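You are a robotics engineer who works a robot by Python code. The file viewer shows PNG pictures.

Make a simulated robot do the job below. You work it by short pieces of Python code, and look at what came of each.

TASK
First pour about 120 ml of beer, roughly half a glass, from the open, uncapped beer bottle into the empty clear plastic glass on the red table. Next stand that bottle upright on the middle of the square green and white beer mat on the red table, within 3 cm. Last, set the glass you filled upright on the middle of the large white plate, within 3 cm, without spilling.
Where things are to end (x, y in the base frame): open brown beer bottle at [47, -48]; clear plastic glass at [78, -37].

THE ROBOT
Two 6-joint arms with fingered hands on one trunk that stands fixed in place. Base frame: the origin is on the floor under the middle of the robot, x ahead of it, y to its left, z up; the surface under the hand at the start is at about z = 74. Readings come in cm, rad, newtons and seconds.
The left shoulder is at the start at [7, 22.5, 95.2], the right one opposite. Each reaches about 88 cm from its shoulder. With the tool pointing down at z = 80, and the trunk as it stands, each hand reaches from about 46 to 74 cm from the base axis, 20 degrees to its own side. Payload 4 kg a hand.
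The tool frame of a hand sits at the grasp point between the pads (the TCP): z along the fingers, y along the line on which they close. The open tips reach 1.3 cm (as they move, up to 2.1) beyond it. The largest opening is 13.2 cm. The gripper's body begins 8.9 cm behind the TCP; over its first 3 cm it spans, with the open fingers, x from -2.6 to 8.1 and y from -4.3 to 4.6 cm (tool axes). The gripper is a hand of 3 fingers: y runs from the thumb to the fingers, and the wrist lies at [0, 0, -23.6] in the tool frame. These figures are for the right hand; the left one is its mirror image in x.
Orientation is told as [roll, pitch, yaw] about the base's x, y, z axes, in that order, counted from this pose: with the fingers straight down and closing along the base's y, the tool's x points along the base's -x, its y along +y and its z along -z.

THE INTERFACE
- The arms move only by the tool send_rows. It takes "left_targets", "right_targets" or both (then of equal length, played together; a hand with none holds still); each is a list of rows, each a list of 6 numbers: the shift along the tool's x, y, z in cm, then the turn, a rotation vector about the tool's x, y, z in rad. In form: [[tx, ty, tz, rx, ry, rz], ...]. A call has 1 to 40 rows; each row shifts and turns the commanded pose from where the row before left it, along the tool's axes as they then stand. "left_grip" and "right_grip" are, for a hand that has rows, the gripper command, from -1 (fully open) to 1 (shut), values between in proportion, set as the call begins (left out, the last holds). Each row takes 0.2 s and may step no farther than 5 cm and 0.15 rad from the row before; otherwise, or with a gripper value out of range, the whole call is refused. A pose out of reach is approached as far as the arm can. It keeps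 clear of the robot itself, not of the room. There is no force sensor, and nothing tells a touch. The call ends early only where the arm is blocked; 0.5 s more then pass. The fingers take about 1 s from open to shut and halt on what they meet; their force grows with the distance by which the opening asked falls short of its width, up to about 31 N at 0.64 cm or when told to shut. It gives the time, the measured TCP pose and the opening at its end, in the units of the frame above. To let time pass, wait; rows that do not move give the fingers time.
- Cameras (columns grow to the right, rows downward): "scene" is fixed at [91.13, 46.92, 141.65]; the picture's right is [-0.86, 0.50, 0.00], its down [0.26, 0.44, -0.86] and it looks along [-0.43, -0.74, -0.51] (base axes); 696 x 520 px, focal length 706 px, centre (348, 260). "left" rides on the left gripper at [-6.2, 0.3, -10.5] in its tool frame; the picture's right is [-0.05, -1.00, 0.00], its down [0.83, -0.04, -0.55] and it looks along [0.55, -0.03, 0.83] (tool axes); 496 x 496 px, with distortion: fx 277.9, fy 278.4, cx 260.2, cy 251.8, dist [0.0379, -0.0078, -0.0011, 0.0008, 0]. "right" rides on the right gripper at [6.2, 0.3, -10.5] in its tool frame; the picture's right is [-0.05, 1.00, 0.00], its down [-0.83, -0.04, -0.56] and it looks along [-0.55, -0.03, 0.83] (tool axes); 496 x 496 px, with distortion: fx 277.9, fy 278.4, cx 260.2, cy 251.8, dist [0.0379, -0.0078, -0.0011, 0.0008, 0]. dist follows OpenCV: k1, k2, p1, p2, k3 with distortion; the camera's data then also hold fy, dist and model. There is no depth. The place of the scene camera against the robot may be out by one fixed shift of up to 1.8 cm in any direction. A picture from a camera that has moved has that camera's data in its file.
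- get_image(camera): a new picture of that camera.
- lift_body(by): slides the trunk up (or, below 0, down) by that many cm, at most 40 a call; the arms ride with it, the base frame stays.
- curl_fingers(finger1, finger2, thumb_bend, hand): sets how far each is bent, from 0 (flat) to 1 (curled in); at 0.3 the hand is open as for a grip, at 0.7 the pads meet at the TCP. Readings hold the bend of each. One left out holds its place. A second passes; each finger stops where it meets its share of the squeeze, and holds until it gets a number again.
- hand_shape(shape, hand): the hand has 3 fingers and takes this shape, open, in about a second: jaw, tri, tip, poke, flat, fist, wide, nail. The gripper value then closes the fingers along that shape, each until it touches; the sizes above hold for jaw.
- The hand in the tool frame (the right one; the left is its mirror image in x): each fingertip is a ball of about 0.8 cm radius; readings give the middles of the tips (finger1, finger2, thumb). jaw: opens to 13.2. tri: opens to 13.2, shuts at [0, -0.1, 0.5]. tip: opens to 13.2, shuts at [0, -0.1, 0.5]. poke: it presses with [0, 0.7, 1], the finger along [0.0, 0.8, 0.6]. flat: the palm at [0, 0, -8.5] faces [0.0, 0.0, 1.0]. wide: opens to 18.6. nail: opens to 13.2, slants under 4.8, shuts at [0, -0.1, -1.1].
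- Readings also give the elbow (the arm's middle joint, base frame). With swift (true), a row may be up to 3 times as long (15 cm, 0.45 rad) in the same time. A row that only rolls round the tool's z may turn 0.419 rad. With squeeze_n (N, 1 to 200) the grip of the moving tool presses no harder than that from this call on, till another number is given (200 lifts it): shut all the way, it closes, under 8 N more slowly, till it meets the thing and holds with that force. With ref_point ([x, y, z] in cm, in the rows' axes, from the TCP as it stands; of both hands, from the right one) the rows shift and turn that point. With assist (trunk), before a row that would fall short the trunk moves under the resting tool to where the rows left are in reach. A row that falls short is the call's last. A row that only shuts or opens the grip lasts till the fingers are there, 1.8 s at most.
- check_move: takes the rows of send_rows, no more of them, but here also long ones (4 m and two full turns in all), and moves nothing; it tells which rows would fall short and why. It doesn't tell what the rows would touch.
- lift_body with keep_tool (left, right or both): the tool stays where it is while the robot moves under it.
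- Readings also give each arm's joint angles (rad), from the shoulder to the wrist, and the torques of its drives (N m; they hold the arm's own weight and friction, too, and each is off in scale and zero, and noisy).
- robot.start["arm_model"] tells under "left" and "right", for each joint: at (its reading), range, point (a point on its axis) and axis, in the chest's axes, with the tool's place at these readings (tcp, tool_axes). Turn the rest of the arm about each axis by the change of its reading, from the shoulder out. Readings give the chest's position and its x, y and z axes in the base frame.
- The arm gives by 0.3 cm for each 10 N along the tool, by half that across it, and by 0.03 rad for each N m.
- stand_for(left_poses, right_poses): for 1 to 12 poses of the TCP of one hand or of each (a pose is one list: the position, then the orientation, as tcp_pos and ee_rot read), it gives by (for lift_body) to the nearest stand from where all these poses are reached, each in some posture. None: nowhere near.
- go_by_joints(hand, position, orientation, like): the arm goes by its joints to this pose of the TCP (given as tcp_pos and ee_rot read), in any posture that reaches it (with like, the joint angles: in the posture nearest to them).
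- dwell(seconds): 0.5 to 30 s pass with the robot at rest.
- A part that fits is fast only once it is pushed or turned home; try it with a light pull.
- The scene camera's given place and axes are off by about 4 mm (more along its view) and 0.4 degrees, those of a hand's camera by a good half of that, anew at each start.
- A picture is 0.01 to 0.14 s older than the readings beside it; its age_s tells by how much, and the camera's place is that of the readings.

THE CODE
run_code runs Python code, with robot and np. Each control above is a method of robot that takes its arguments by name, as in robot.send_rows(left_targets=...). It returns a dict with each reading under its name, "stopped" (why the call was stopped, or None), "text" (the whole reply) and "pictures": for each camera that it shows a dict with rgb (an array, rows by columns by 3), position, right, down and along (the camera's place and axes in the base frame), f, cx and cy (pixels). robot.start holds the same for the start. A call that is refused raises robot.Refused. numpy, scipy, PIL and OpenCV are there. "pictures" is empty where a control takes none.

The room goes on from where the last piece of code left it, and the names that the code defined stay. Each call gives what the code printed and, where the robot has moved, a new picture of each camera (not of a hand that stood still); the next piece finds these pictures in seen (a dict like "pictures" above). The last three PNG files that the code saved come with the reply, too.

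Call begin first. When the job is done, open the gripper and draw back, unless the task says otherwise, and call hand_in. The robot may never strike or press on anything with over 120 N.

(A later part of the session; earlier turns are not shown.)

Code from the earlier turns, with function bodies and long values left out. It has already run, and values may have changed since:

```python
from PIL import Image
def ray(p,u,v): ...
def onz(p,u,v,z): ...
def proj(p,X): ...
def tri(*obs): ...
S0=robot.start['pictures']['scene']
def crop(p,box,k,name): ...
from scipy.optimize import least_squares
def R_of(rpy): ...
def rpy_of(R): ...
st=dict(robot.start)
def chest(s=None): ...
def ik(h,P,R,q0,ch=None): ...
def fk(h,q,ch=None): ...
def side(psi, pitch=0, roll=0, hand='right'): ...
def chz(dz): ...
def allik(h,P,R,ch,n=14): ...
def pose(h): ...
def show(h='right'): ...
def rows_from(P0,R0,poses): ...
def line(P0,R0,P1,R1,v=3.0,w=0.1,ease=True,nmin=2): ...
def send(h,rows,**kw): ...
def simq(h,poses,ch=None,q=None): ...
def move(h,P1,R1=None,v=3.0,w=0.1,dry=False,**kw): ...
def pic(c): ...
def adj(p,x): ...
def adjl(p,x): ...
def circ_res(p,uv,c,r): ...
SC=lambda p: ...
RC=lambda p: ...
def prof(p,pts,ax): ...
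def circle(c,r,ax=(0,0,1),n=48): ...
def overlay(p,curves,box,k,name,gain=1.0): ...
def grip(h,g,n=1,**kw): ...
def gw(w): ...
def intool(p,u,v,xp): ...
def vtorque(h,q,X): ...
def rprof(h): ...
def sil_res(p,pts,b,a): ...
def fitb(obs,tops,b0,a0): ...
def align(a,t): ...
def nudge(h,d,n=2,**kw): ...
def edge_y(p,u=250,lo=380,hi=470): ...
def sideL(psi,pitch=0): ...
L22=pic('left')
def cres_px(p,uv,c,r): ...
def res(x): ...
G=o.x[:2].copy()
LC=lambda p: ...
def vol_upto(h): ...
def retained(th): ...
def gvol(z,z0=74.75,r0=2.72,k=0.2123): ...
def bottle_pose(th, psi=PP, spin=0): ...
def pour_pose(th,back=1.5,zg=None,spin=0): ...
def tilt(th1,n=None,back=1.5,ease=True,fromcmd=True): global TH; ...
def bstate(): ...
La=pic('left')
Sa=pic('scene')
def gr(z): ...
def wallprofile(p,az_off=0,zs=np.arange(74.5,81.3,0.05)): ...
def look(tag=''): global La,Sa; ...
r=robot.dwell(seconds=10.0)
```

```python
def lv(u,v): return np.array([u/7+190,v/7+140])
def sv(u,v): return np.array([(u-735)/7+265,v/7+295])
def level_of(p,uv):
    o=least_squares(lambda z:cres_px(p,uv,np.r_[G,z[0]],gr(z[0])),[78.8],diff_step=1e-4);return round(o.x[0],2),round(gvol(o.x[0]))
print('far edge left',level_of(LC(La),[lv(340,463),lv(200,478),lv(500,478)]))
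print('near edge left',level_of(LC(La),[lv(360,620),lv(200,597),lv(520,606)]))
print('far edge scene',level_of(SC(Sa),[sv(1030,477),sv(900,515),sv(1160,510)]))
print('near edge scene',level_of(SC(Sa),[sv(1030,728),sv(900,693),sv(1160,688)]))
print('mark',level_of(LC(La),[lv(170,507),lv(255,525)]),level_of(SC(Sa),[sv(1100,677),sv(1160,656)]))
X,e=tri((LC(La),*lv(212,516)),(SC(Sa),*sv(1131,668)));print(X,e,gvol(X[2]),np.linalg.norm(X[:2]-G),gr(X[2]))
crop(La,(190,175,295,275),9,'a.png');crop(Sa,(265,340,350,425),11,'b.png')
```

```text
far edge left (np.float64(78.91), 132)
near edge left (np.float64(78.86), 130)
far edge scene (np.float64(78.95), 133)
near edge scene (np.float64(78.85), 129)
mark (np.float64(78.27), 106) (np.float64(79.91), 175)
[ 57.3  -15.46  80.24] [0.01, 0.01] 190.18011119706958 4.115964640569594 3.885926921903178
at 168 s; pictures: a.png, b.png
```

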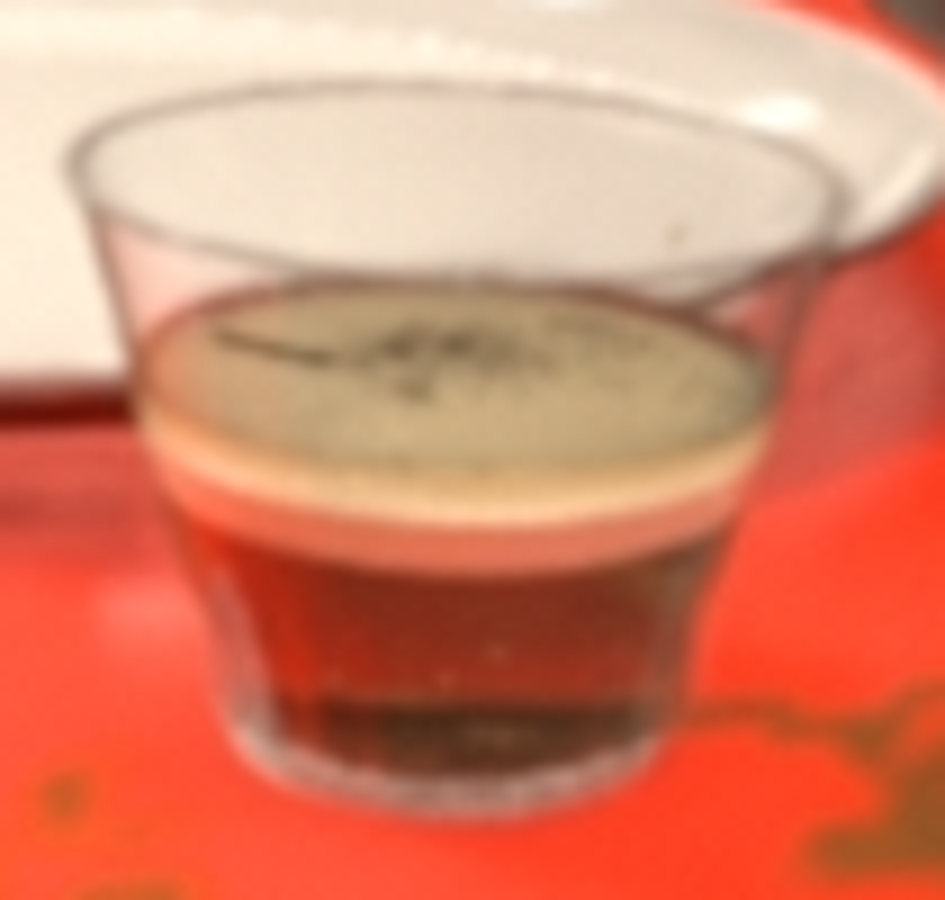

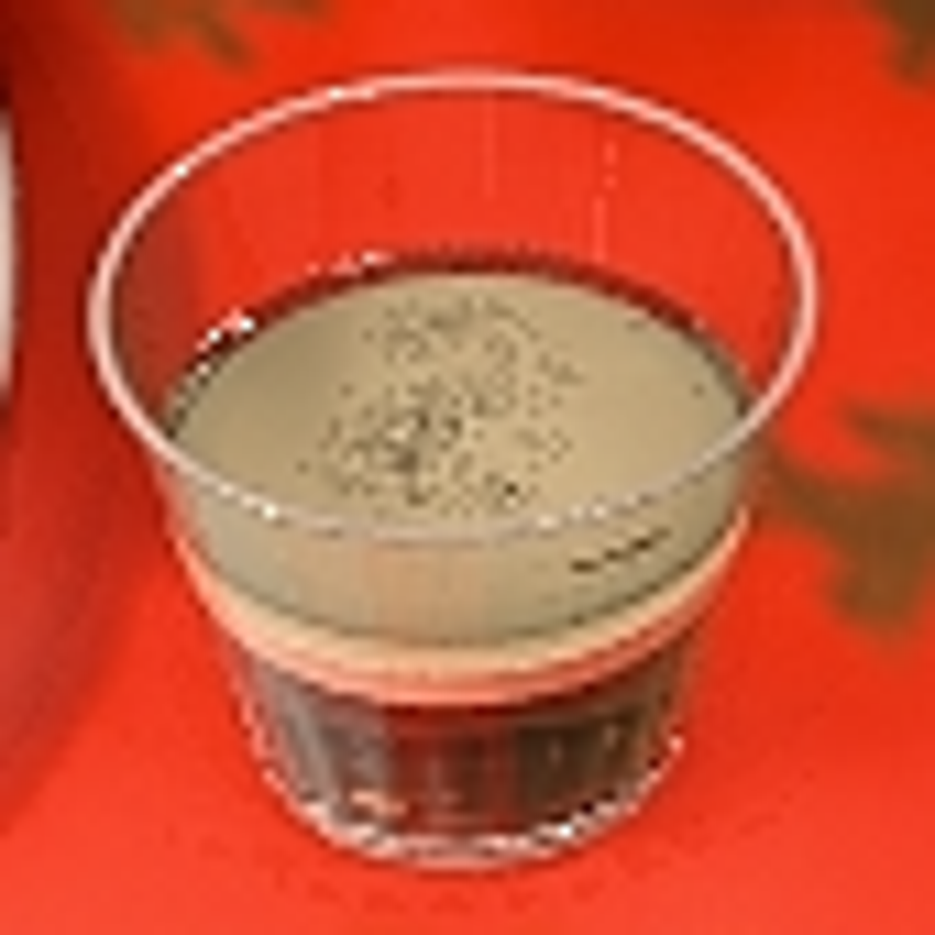

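```python
tilt(65,n=8);r=robot.dwell(seconds=1.0);st.update(r)
tilt(0,n=28);show()
Ra=pic('right');print(edge_y(Ra,lo=260,hi=440),st['right_bend'],st['right_joint torques'])
look('1');b,a,m,lip,th=bstate();print(b,a)
cv=[circle(b+h*a,rprof(h),a,24) for h in(0.3,15,26.15)]+[circle(np.r_[G,81.22],4.3)]
overlay(SC(Sa),cv,(220,130,380,430),4,'a.png',1.2);overlay(LC(La),cv,(180,0,440,280),4,'b.png',1.2)
```

```text
t 176.8 right [57.8, -36.73, 88.26] [2.947, 1.541, -0.437] w 0.73 q [2.21, 0.653, 0.0, 2.281, -0.304, 1.677, 1.164] stopped None
328.19735155916277 [0.73, 0.74, 0.61] [17.3, -1.03, -1.09, -1.35, -0.76, 2.3, -0.54]
t 176.8 cmd 0 th 0.33 lip [ 53.77 -34.52 104.21]
[ 53.32 -35.68  78.07] [0.   0.01 1.  ]
at 177 s; pictures: scene, right, look1.png, a.png, b.png
```

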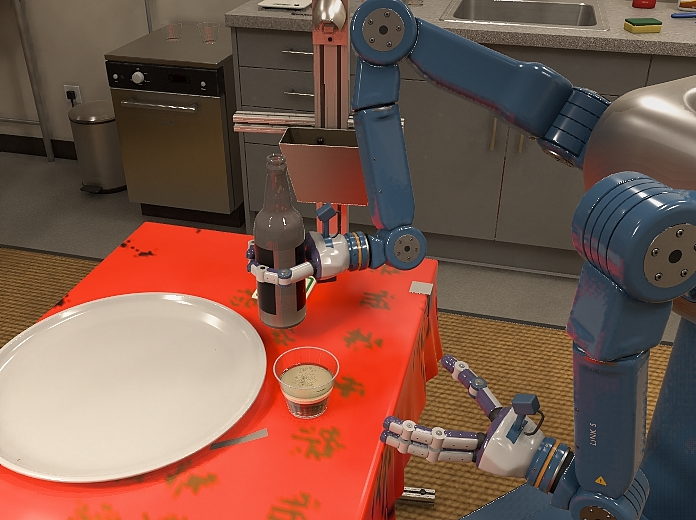

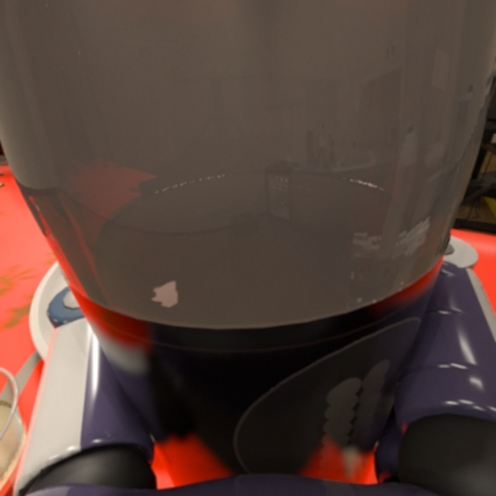

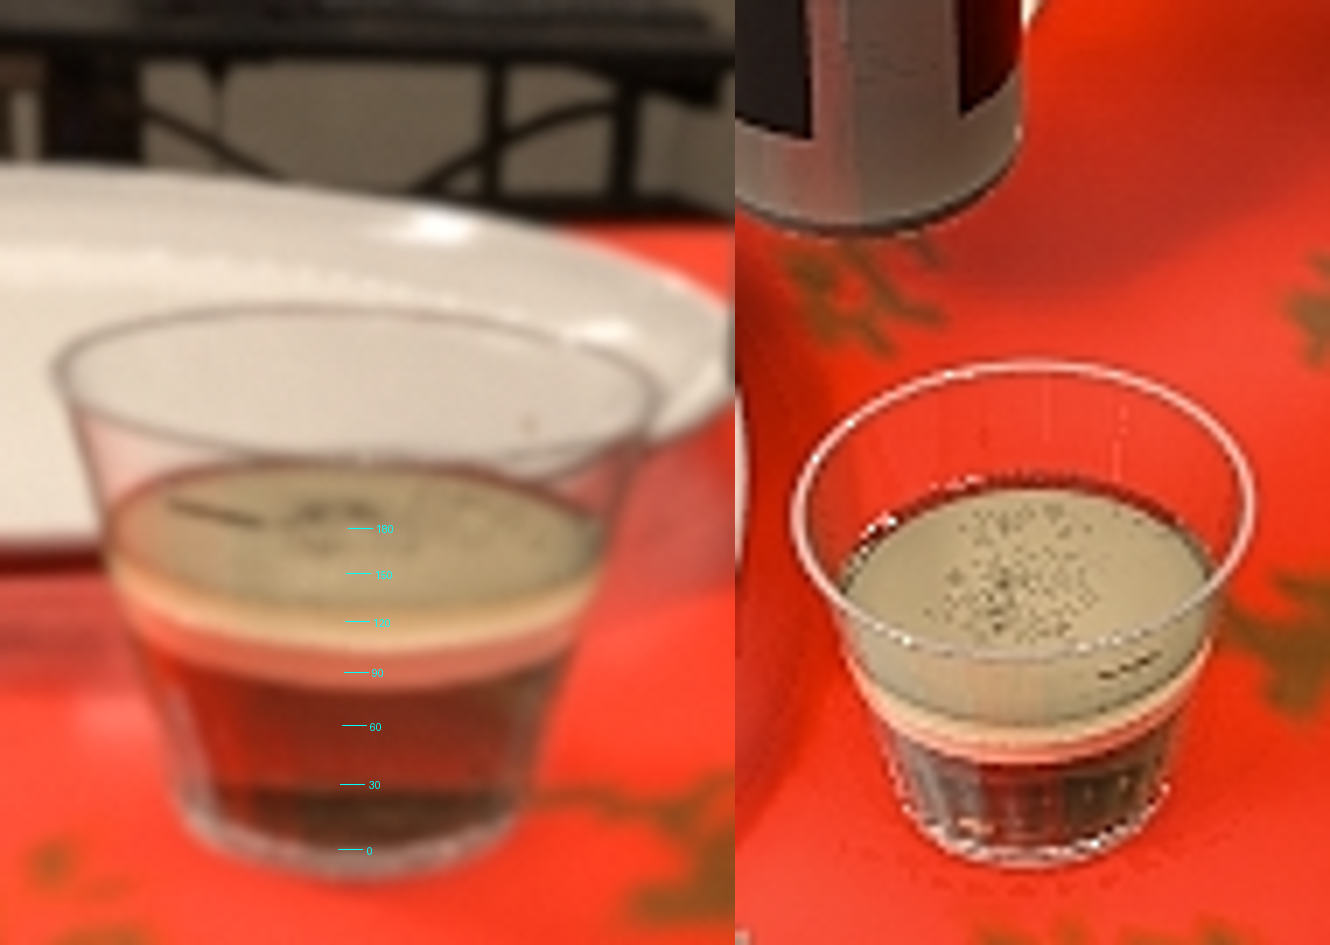

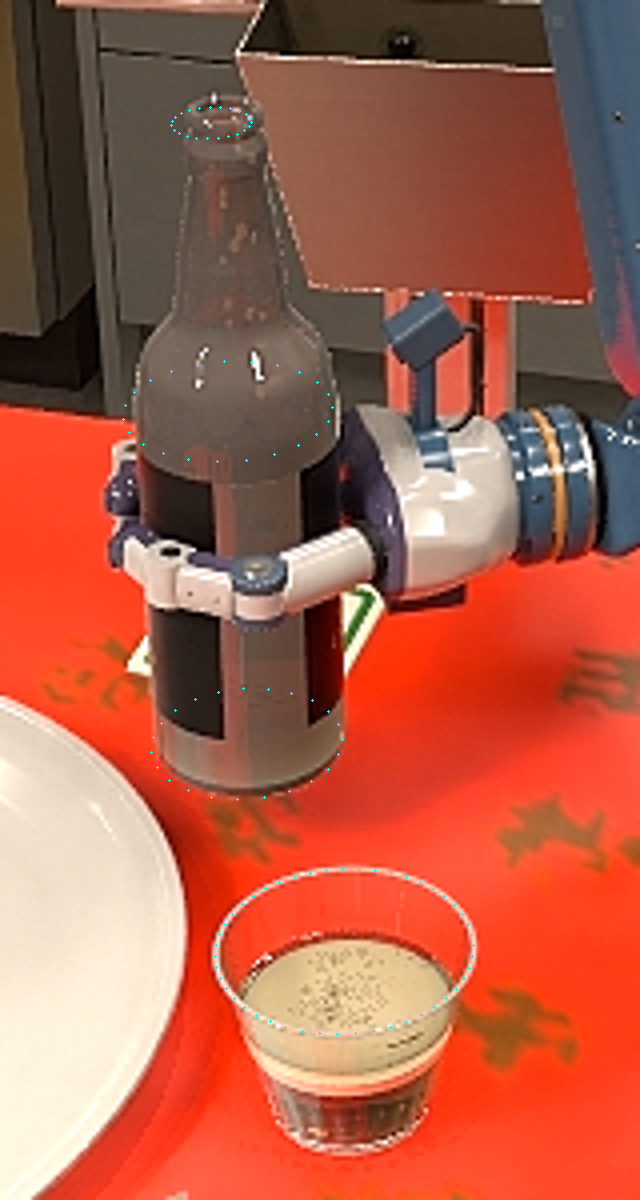

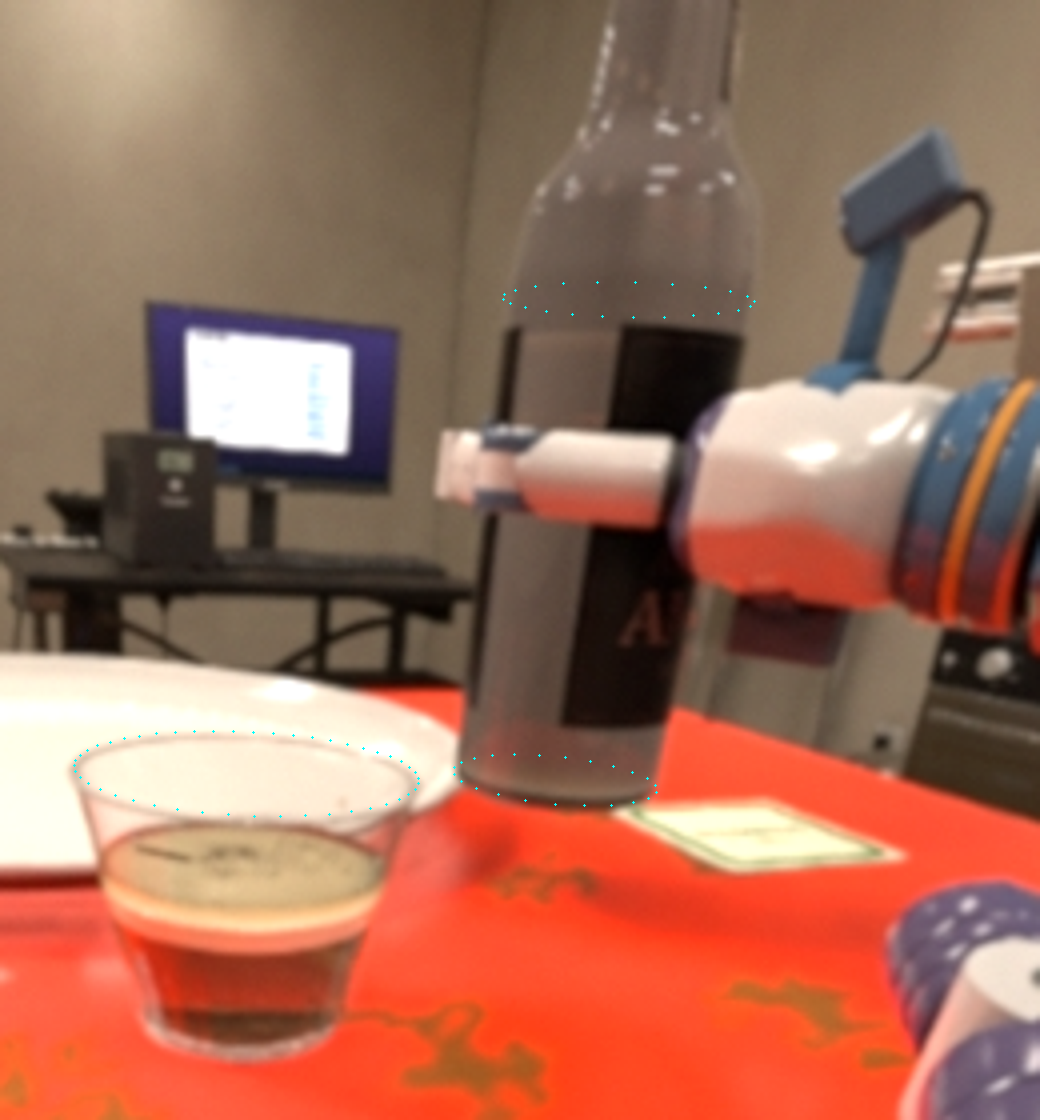

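```python
crop(L22,(400,40,496,200),6,'a.png');crop(S0,(265,110,405,220),7,'b.png')
Image.fromarray(np.clip((Ra['rgb'].astype(float)-50)*3.5,0,255).astype(np.uint8)).resize((992,992),Image.BICUBIC).save('c.png')
```

```text
at 177 s; pictures: a.png, b.png, c.png
```

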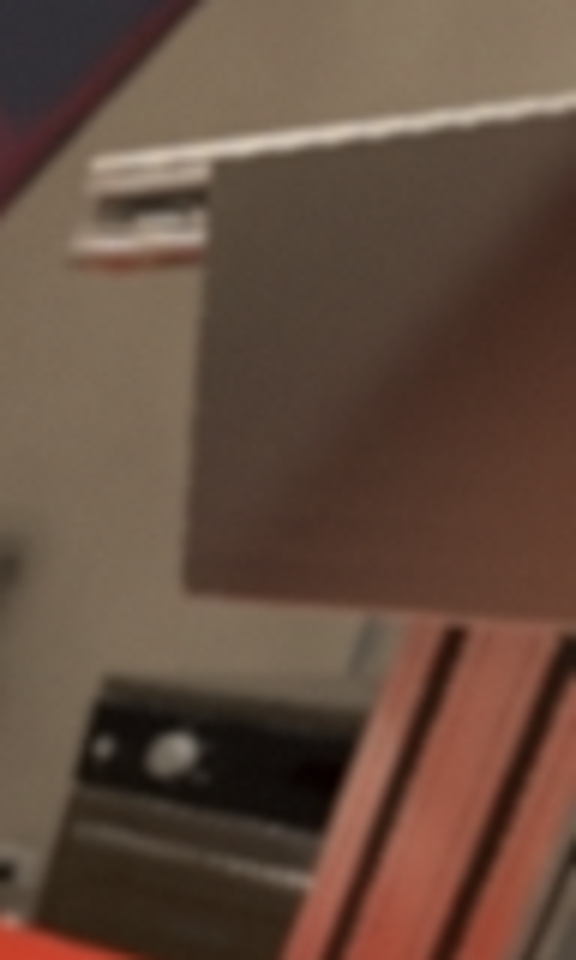

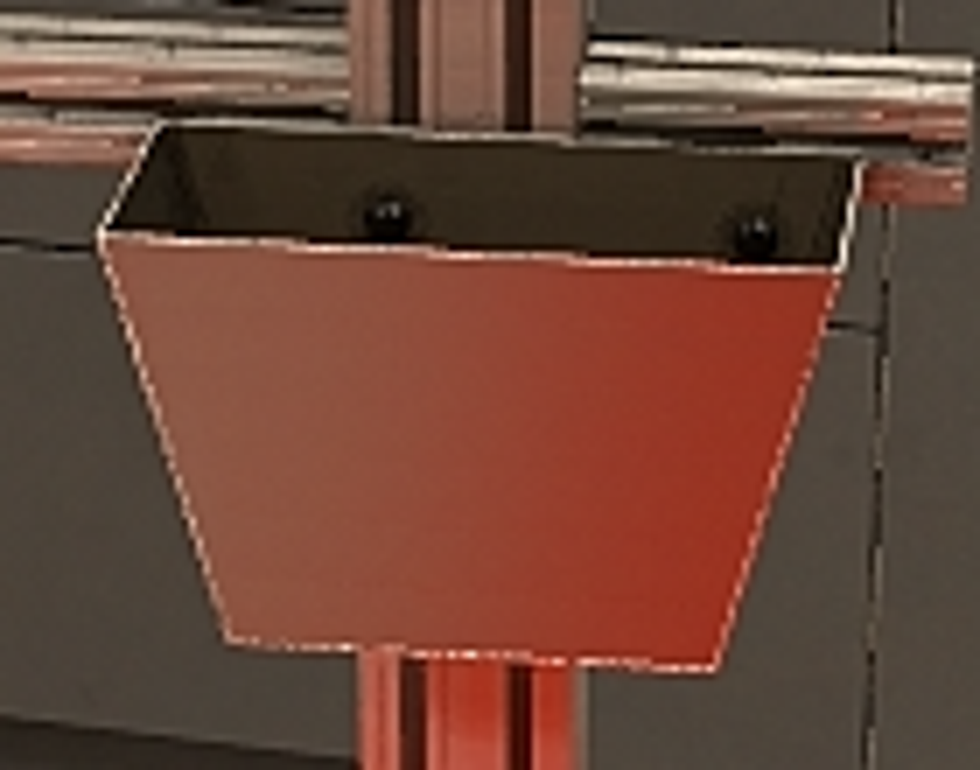

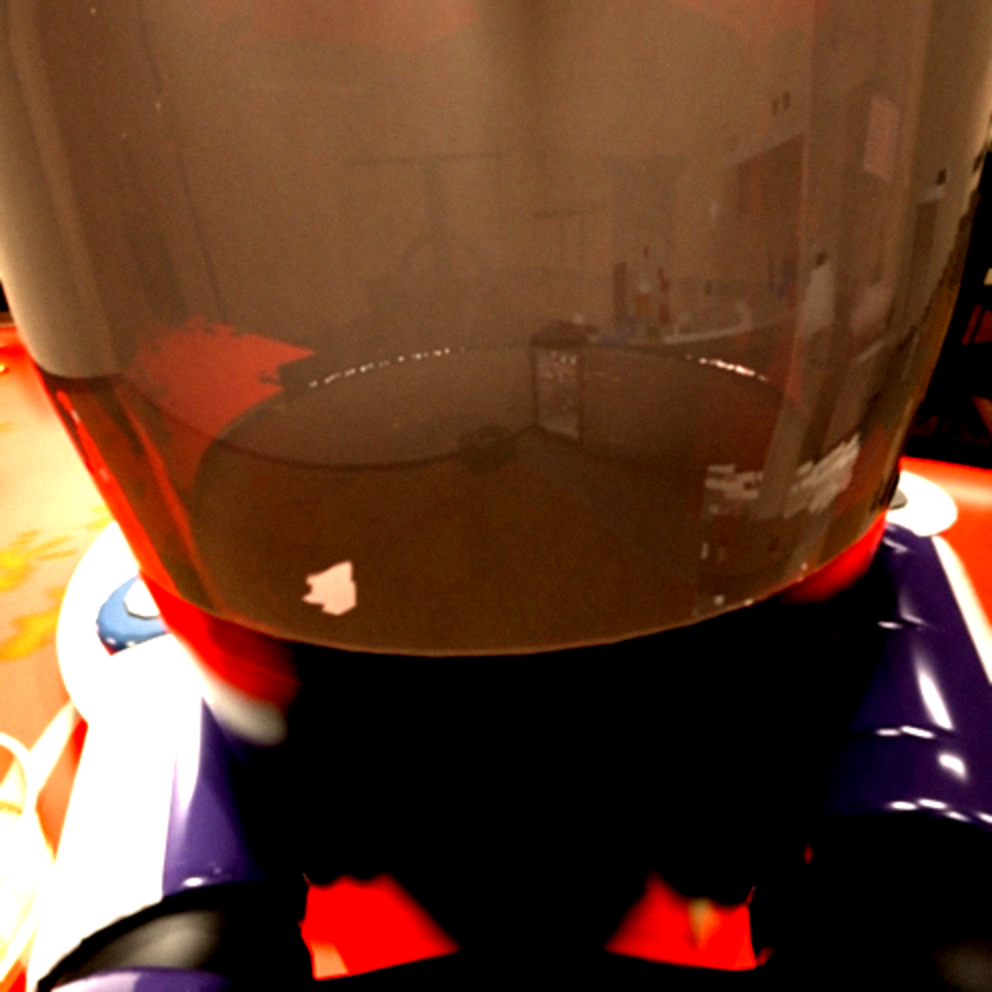

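```python
print('bin top',tri((SC(S0),265+102/7,110+238/7),(LC(L22),400+212/6,40+160/6)))
Xb,e=tri((SC(S0),265+230/7,110+640/7),(LC(L22),400+185/6,40+595/6));print('bin bottom',Xb,e,onz(SC(S0),265+718/7,110+668/7,Xb[2]))
def lvl_in_bottle(u,v,bl_,al_,far=True):
    # hand camera in tool frame
    P,R=pose('right');o,d=ray(RC(Ra),u,v);o=R.T@(o-P);d=R.T@d
    best=[]
    for t in np.arange(1,20,0.01):
        X=o+t*d-bl_;h=X@al_;rr=np.linalg.norm(X-h*al_);best.append((h,rr-(rprof(h)-0.33)))
    best=np.array(best);i=np.where(np.diff(np.sign(best[:,1]))!=0)[0];return best[i,0]
al2=np.array([1,0,0.02]);al2/=np.linalg.norm(al2)
h1=lvl_in_bottle(265,171.5,np.array([-9.95,0,-5.0]),al2);print(h1)
h0=lvl_in_bottle(240,93,np.array([-12.45,-0.07,-4.72]),np.array([1,0.01,0.04]));h0b=lvl_in_bottle(240,141,np.array([-12.45,-0.07,-4.72]),np.array([1,0.01,0.04]));print(h0,h0b)
print(vol_upto(h0[-1])-vol_upto(h1[-1]))
bl=np.array([-9.95,0,-5.0]);al=al2
for psi in(-45,-50,-55,-60,-65):
    R=bottle_pose(0,psi);P=np.array([46.9,-47.85,74.8])-R@bl
    q,e=ik('right',P,R,st['right_joint angles']);pts=fk('right',q)[2];print(psi,q,round(e,2),pts[3],pts[5],'open finger',P+R@[1.2,8.2,1],P+R@[1.2,7.5,-4.8])
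```

```text
bin top (array([ 42.25, -57.45,  96.98]), [0.08, 0.08])
bin bottom [ 39.85 -55.96  86.19] [0.03, 0.03] [ 29.98 -48.24  86.19]
[15.43 13.43]
[18.41 18.26] [17.87 16.93]
154.05962753557367
-45 [ 2.15  0.88  0.    2.22 -0.02  1.85  1.15] 0.0 [ 26.16 -47.43 113.58] [ 33.59 -34.54  84.37] open finger [ 45.19 -57.73  86.07] [ 41.58 -53.14  85.95]
-50 [2.12 0.74 0.   2.2  0.19 1.88 1.27] 0.0 [ 29.13 -44.41 114.68] [ 34.8  -33.43  84.37] open finger [ 44.33 -57.55  86.07] [ 41.14 -52.65  85.95]
-55 [2.1  0.63 0.   2.17 0.39 1.87 1.37] 0.0 [ 31.32 -41.58 115.43] [ 36.1  -32.43  84.38] open finger [ 43.5  -57.28  86.07] [ 40.74 -52.13  85.95]
-60 [2.08 0.54 0.   2.14 0.56 1.84 1.44] 0.0 [ 32.94 -39.02 115.93] [ 37.49 -31.55  84.38] open finger [ 42.69 -56.95  86.07] [ 40.39 -51.58  85.95]
-65 [2.07 0.46 0.   2.1  0.72 1.8  1.48] 0.0 [ 34.11 -36.79 116.25] [ 38.94 -30.79  84.38] open finger [ 41.91 -56.55  86.07] [ 40.09 -51.    85.95]
at 177 s; pictures: none, as the robot has not moved
```

```python
MAT=np.array([46.95,-47.88]);PM=-55
def move_ref(h,ref,X1,R1,v=2.0,w=0.07,dry=False):
    P0,R0_=pose(h);ps=[(X-R@ref,R) for X,R in line(P0+R0_@ref,R0_,X1,R1,v,w)]
    rows=rows_from(P0,R0_,ps);qs,e=simq(h,ps)
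    c=robot.check_move(**{h+'_targets':rows[:40]})['text']
    if dry or 'every row is in reach' not in c:
        print(len(rows),round(e,2),qs.min(0),qs.max(0),c);return False
    ok=send(h,rows);show(h);return ok
move_ref('right',bl,np.r_[MAT,76.5],bottle_pose(0,PM),v=1.5,w=0.06)
La=pic('left');Sa=pic('scene');b,a,m,lip,th=bstate();print(b,a,st['right_joint torques'])
cv=[circle(b+h*a,rprof(h),a,24) for h in(0.3,15,26.15)]+[circle(np.r_[MAT,74.75],3.7)]
overlay(SC(Sa),cv,(220,100,400,330),5,'a.png',1.2);overlay(LC(La),cv,(300,0,496,240),4,'b.png',1.2)
```

```text
t 181.0 right [49.7, -51.78, 86.37] [-3.089, 1.553, -0.904] w 0.72 q [2.159, 0.665, 0.0, 2.199, 0.36, 1.862, 1.311] stopped None
[ 46.93 -47.83  76.33] [ 0. -0.  1.] [16.68, -2.48, -0.9, -1.95, -0.4, 2.51, -0.57]
at 181 s; pictures: scene, right, a.png, b.png
```

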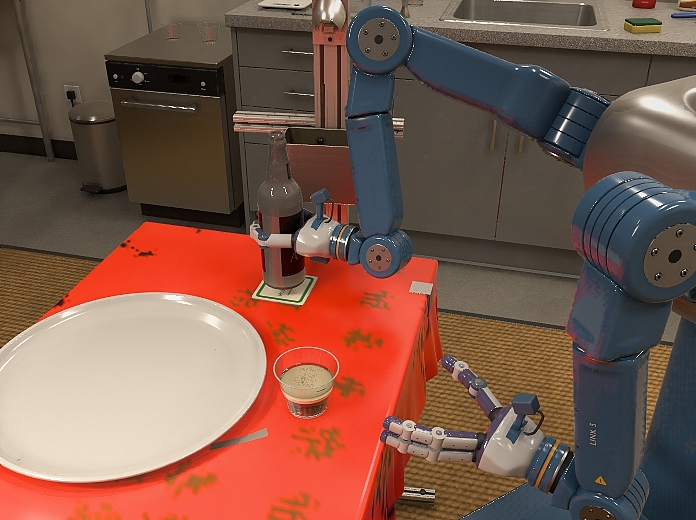

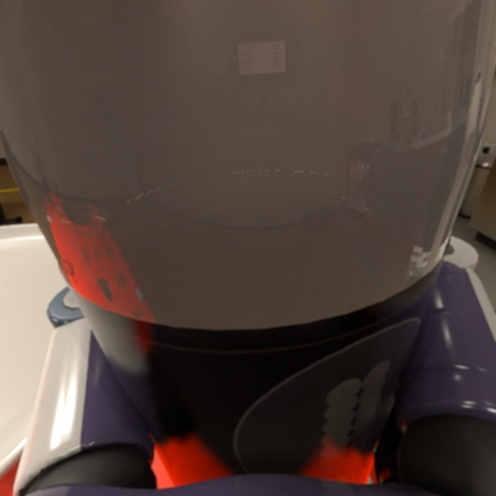

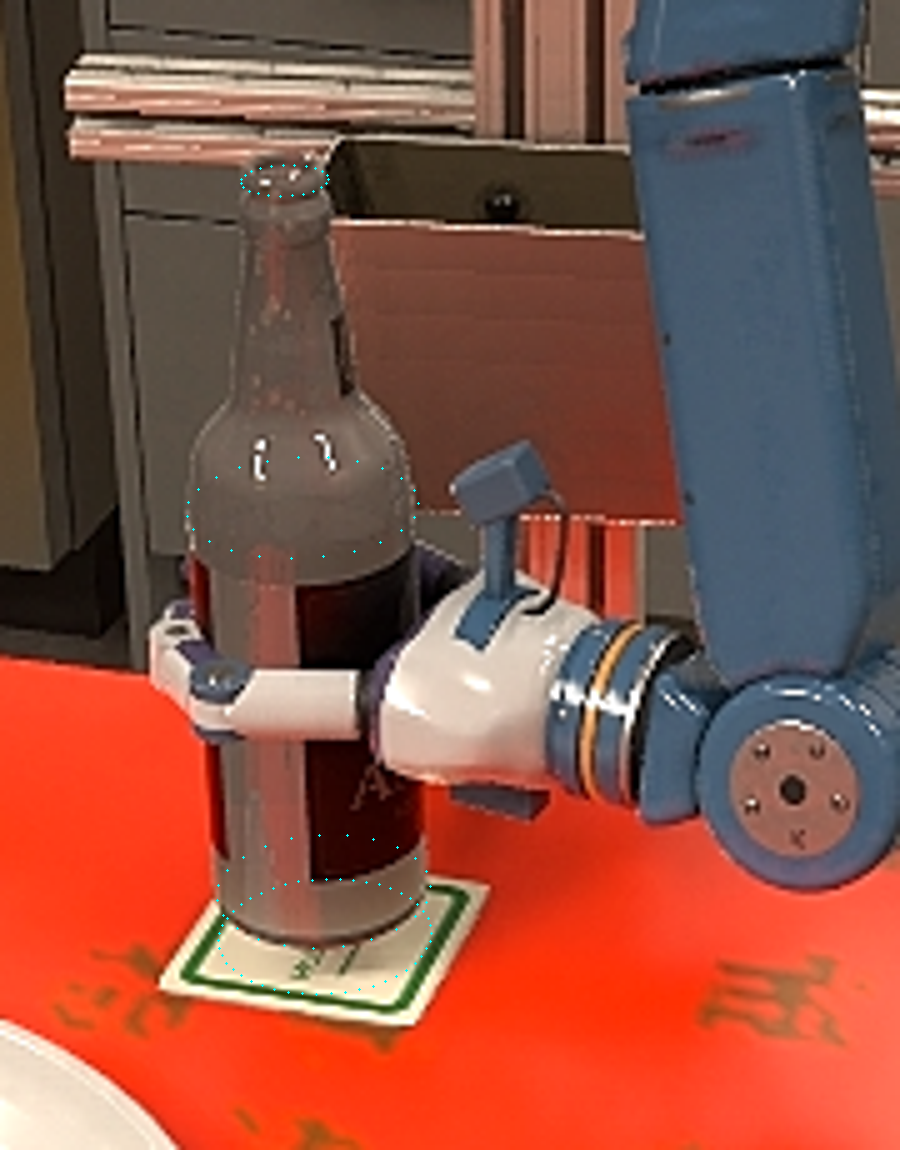

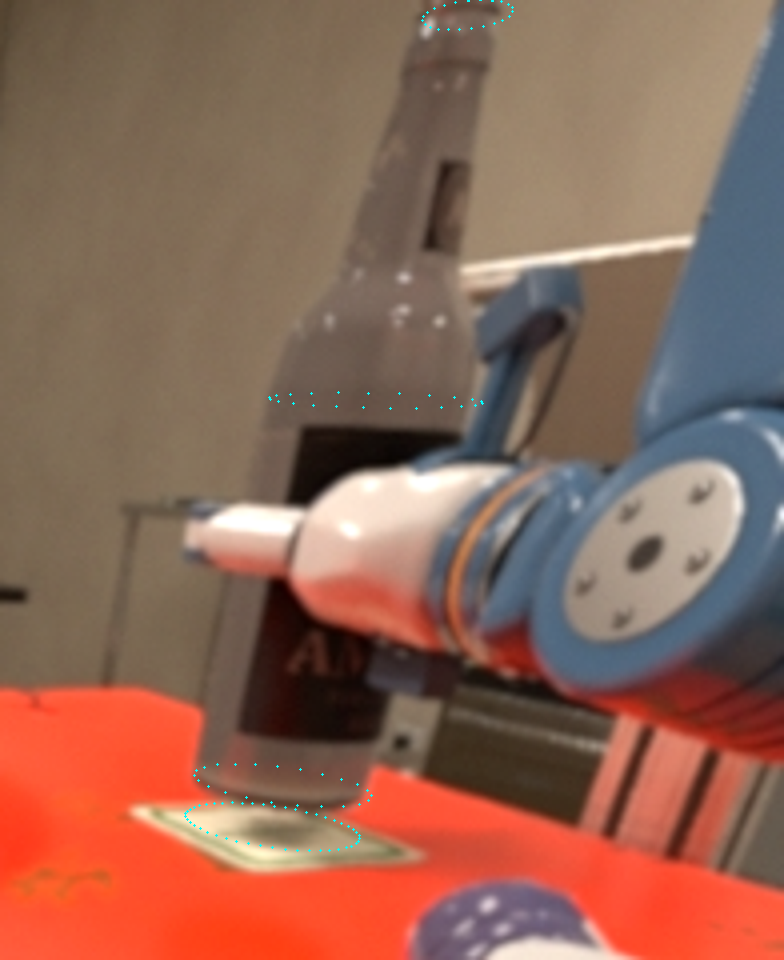

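```python
nudge('right',[0,0,-1.0],n=3);print(st['right_tcp_pos'],st['right_joint torques'])
for k in range(7):
    nudge('right',[0,0,-0.22]);print(st['right_tcp_pos'],st['right_joint torques'])
    if st['right_joint torques'][5]<1.35: break
```

```text
[49.71, -51.71, 85.31] [17.19, -2.03, -1.19, -1.47, -0.19, 2.36, -0.48]
[49.83, -51.82, 85.2] [16.56, -2.49, -1.29, -1.62, -0.24, 2.44, -0.41]
[49.77, -51.67, 84.89] [16.84, -2.01, -1.27, -1.95, -0.13, 2.4, -0.37]
[49.85, -51.79, 84.83] [17.14, -2.1, -1.25, -1.55, -0.07, 2.45, -0.47]
[49.82, -51.88, 84.61] [17.06, -1.72, -1.11, -1.1, -0.11, 2.0, -0.4]
[49.87, -51.78, 84.62] [12.8, -0.74, -1.01, 1.21, -0.03, 0.05, -0.45]
at 185 s; pictures: scene, right
```

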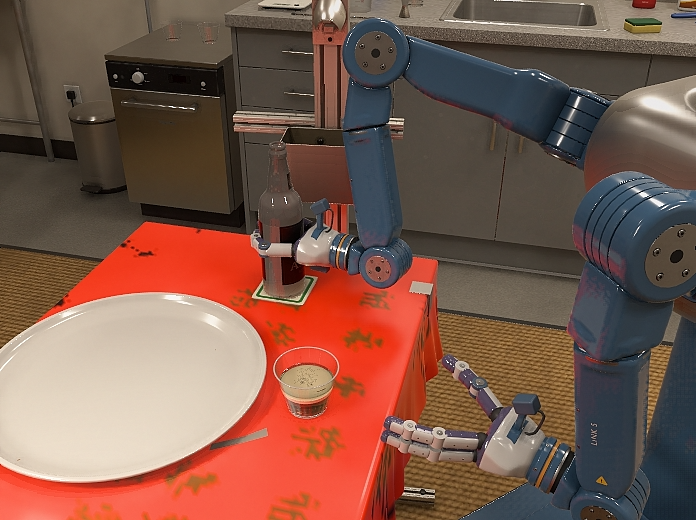

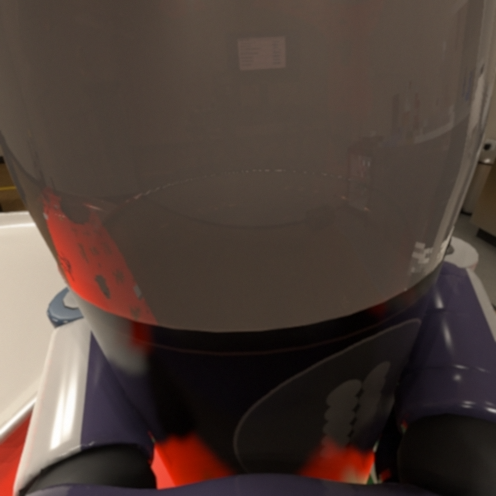

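```python
nudge('right',[0,0,0.05],n=1)
r=robot.curl_fingers(finger1=0.5,finger2=0.5,thumb_bend=0.47,hand='right');st.update(r);show()
r=robot.curl_fingers(finger1=0.38,finger2=0.38,thumb_bend=0.36,hand='right');st.update(r);show();print(st['right_fingertips'])
hd=np.array([np.cos(np.radians(PM)),np.sin(np.radians(PM))])
nudge('right',np.r_[-2.5*hd,0.3],n=4);show()
```

```text
t 187.6 right [49.83, -51.89, 84.28] [-2.753, 1.555, -0.57] w 7.4 q [2.079, 0.616, 0.0, 2.152, 0.393, 1.848, 1.388] stopped None
t 188.8 right [49.83, -51.84, 84.3] [-2.749, 1.556, -0.563] w 11.13 q [2.082, 0.623, 0.0, 2.154, 0.387, 1.85, 1.382] stopped None
[[1.17, 6.14, 0.52], [-1.19, 6.08, 0.51], [0.02, -6.49, 0.39]]
t 190.0 right [48.42, -49.78, 84.72] [-2.782, 1.555, -0.595] w 11.16 q [2.077, 0.546, 0.0, 2.222, 0.469, 1.895, 1.457] stopped None
at 190 s; pictures: scene, right
```

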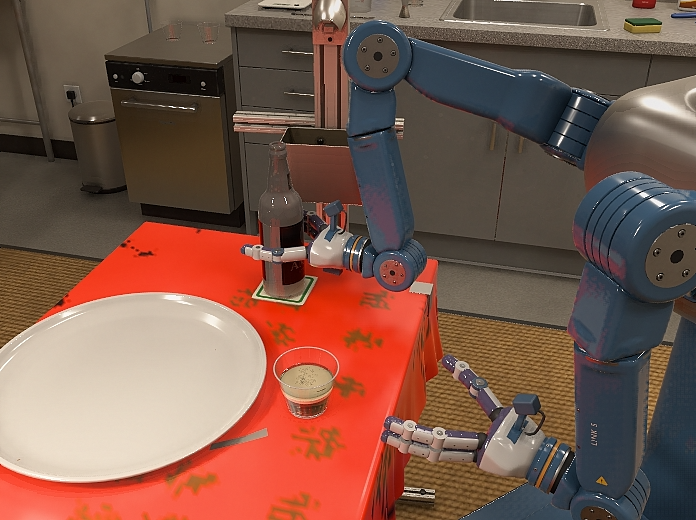

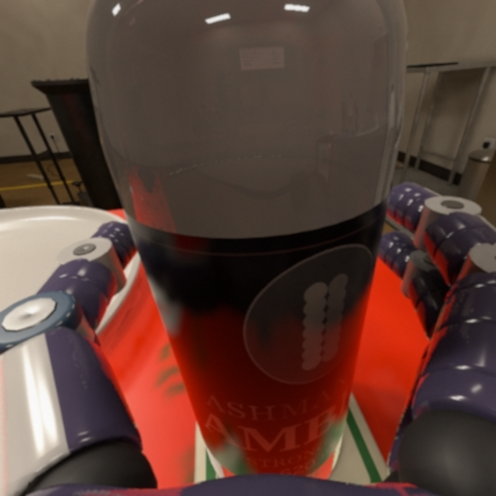

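```python
move('left',(50,10,88),sideL(-64,3),v=2.5)
nudge('right',np.r_[-1.5*hd,0.0],n=3)
r=robot.lift_body(by=8);st.update(r);show()
Ra=pic('right');Image.fromarray(Ra['rgb']).save('a.png')
P,R=pose('right');print(R.T@(np.r_[MAT,P[2]]-P))
```

```text
t 193.0 left [49.98, 9.87, 87.86] [0.105, -1.522, -1.222] w 13.2 q [2.234, 0.529, 0.0, 2.157, -1.548, 1.216, 1.548] stopped None
t 195.5 right [47.47, -48.63, 92.63] [-2.832, 1.556, -0.647] w 11.16 q [2.047, 0.482, 0.0, 2.25, 0.538, 1.92, 1.532] stopped None
[ 0.01 -0.01 -0.91]
at 196 s; pictures: scene, right, left, a.png
```

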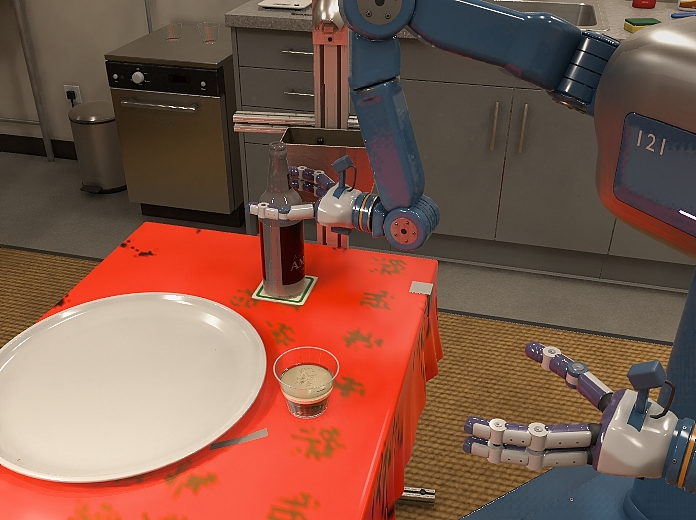

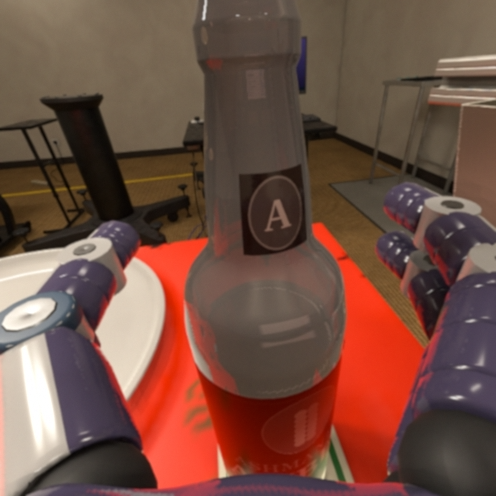

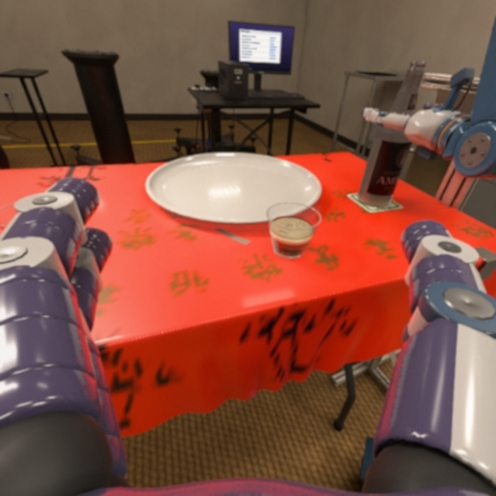

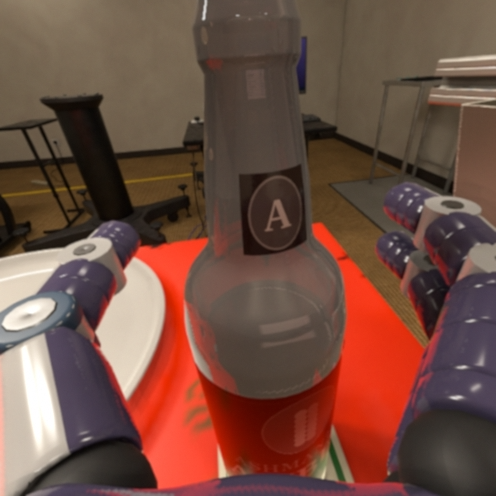

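```python
r=robot.lift_body(by=14);st.update(r);show()
move_ref('right',np.zeros(3),np.array([57,-20,108.]),side(0,35),v=3,w=0.1)
for dz in(10,15,20):
    for P,R in[(np.r_[G,78.7],side(0,35)),(np.r_[G,90],side(0,35)),(np.array([77.8,-37,79.3]),side(-10,35)),(np.array([77.8,-37,88]),side(-10,35))]:
        q,e=ik('right',P,R,[2.2,.1,0,2,0,1.,1.5],chz(dz));pts=fk('right',q,chz(dz))[2];print(dz,q,round(e,2),pts[3],pts[5])
```

```text
t 197.7 right [47.61, -48.57, 106.73] [-2.765, 1.556, -0.579] w 11.16 q [2.058, 0.496, 0.0, 2.264, 0.527, 1.929, 1.524] stopped None
t 202.4 right [57.08, -19.99, 107.98] [0.015, 0.959, -3.133] w 11.16 q [2.597, -0.243, 0.0, 2.398, -0.005, 0.778, 1.813] stopped None
10 [ 2.31 -0.22  0.    2.3   0.06  0.96  1.75] 0.0 [ 32.46 -15.49 124.36] [ 38.02 -19.58  92.25]
10 [ 2.73 -0.27  0.    2.39 -0.08  0.65  1.89] 0.0 [ 22.5  -13.99 132.58] [ 38.02 -19.58 103.55]
10 [2.08 0.29 0.   1.43 0.03 0.35 1.39] 0.0 [ 35.75 -31.56 117.67] [ 58.74 -33.64  92.85]
10 [2.28 0.3  0.   1.5  0.27 0.23 1.11] 0.0 [ 32.46 -32.09 123.19] [ 58.74 -33.64 101.55]
15 [ 2.13 -0.19  0.    2.22  0.09  1.06  1.7 ] 0.0 [ 35.69 -16.43 124.69] [ 38.02 -19.58  92.25]
15 [ 2.55 -0.26  0.    2.37  0.    0.81  1.83] 0.0 [ 27.29 -14.31 134.46] [ 38.02 -19.58 103.55]
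15 [ 1.95  0.27  0.    1.36 -0.03  0.4   1.48] 0.0 [ 37.31 -31.11 118.94] [ 58.74 -33.64  92.85]
15 [2.17 0.3  0.   1.48 0.1  0.3  1.3 ] 0.0 [ 34.43 -31.92 125.31] [ 58.74 -33.64 101.55]
20 [ 1.96 -0.16  0.    2.12  0.1   1.13  1.66] 0.0 [ 37.97 -17.37 124.72] [ 38.02 -19.58  92.25]
20 [ 2.36 -0.23  0.    2.33  0.05  0.94  1.77] 0.0 [ 31.61 -15.06 135.51] [ 38.02 -19.58 103.55]
20 [ 1.81  0.25  0.    1.27 -0.07  0.44  1.54] 0.0 [ 38.46 -30.55 119.74] [ 58.74 -33.64  92.85]
20 [2.05 0.29 0.   1.43 0.01 0.37 1.41] 0.0 [ 36.24 -31.57 126.94] [ 58.74 -33.64 101.55]
at 202 s; pictures: scene, right, left
```

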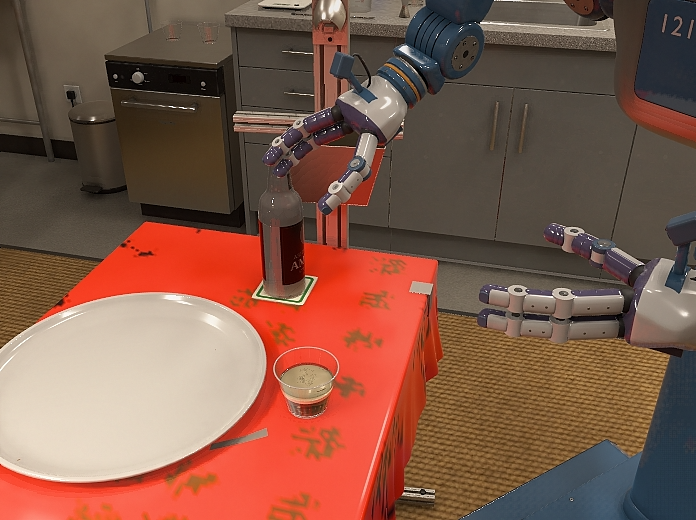

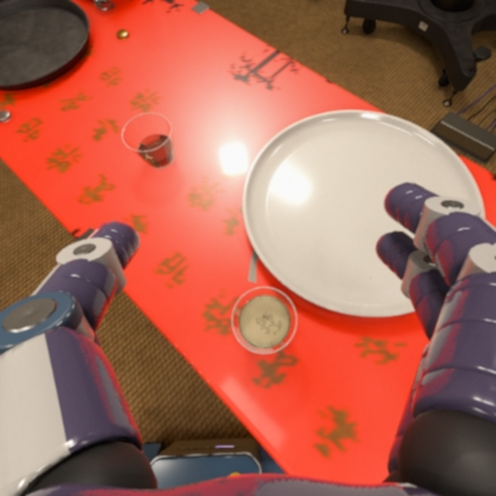

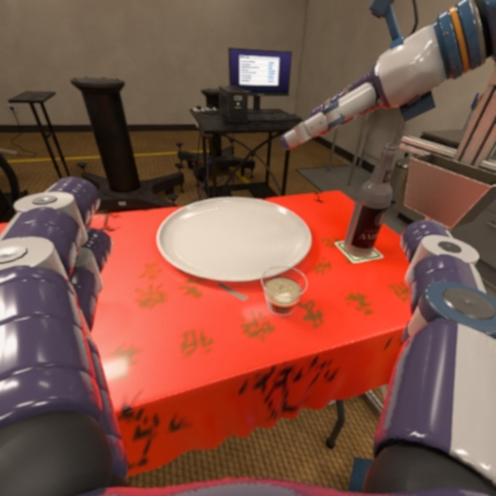

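```python
R30=seen['right']
r=robot.lift_body(by=-13);st.update(r);show()
grip('right',gw(12.2),n=3,squeeze_n=6)
move('left',(54,7,85),sideL(-68,3),v=2.5,dry=True)
move('left',(54,7,85),sideL(-68,3),v=2.5)
move_ref('right',np.zeros(3),np.r_[G-[1,0],89.],side(0,35),v=2)
Ra=pic('right');La=pic('left');Sa=pic('scene')
cv=[circle(np.r_[G,81.22],4.3),circle(np.r_[G,78.9],gr(78.9))]
overlay(RC(Ra),cv,(150,200,380,430),4,'a.png');overlay(SC(Sa),cv,(230,230,400,430),5,'b.png')
```

```text
t 204.5 right [57.02, -20.06, 95.04] [0.014, 0.959, -3.135] w 11.16 q [2.58, -0.236, 0.0, 2.388, 0.0, 0.785, 1.803] stopped None
t 205.7 right [56.99, -20.02, 95.01] [0.014, 0.959, -3.135] w 12.11 q [2.58, -0.241, 0.0, 2.389, 0.0, 0.785, 1.806] stopped None
[[1.15, 6.92, 0.49], [-1.16, 6.84, 0.44], [0.02, -7.05, 0.36]] [0.33, 0.33, 0.34]
n 9 err 0.0 min [ 1.8   0.21  0.    1.75 -1.54  1.24  1.52] max [ 2.21  0.52  0.    2.16 -1.4   1.47  1.59] end [ 1.8   0.21  0.    1.75 -1.4   1.47  1.59]
every row is in reach
left fingertips at the last pose, as now bent (base frame): [[61.1, 9.3, 86.2], [61.0, 9.4, 83.8], [47.2, 3.8, 85.1]]
t 207.9 left [53.9, 7.07, 85.19] [-0.094, -1.521, -1.092] w 13.2 q [1.799, 0.218, 0.0, 1.738, -1.401, 1.47, 1.606] stopped None
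t 209.2 right [56.53, -19.56, 88.98] [0.0, 0.96, -3.136] w 12.11 q [2.36, -0.246, 0.0, 2.346, 0.054, 0.96, 1.78] stopped None
at 209 s; pictures: scene, right, left, a.png, b.png
```

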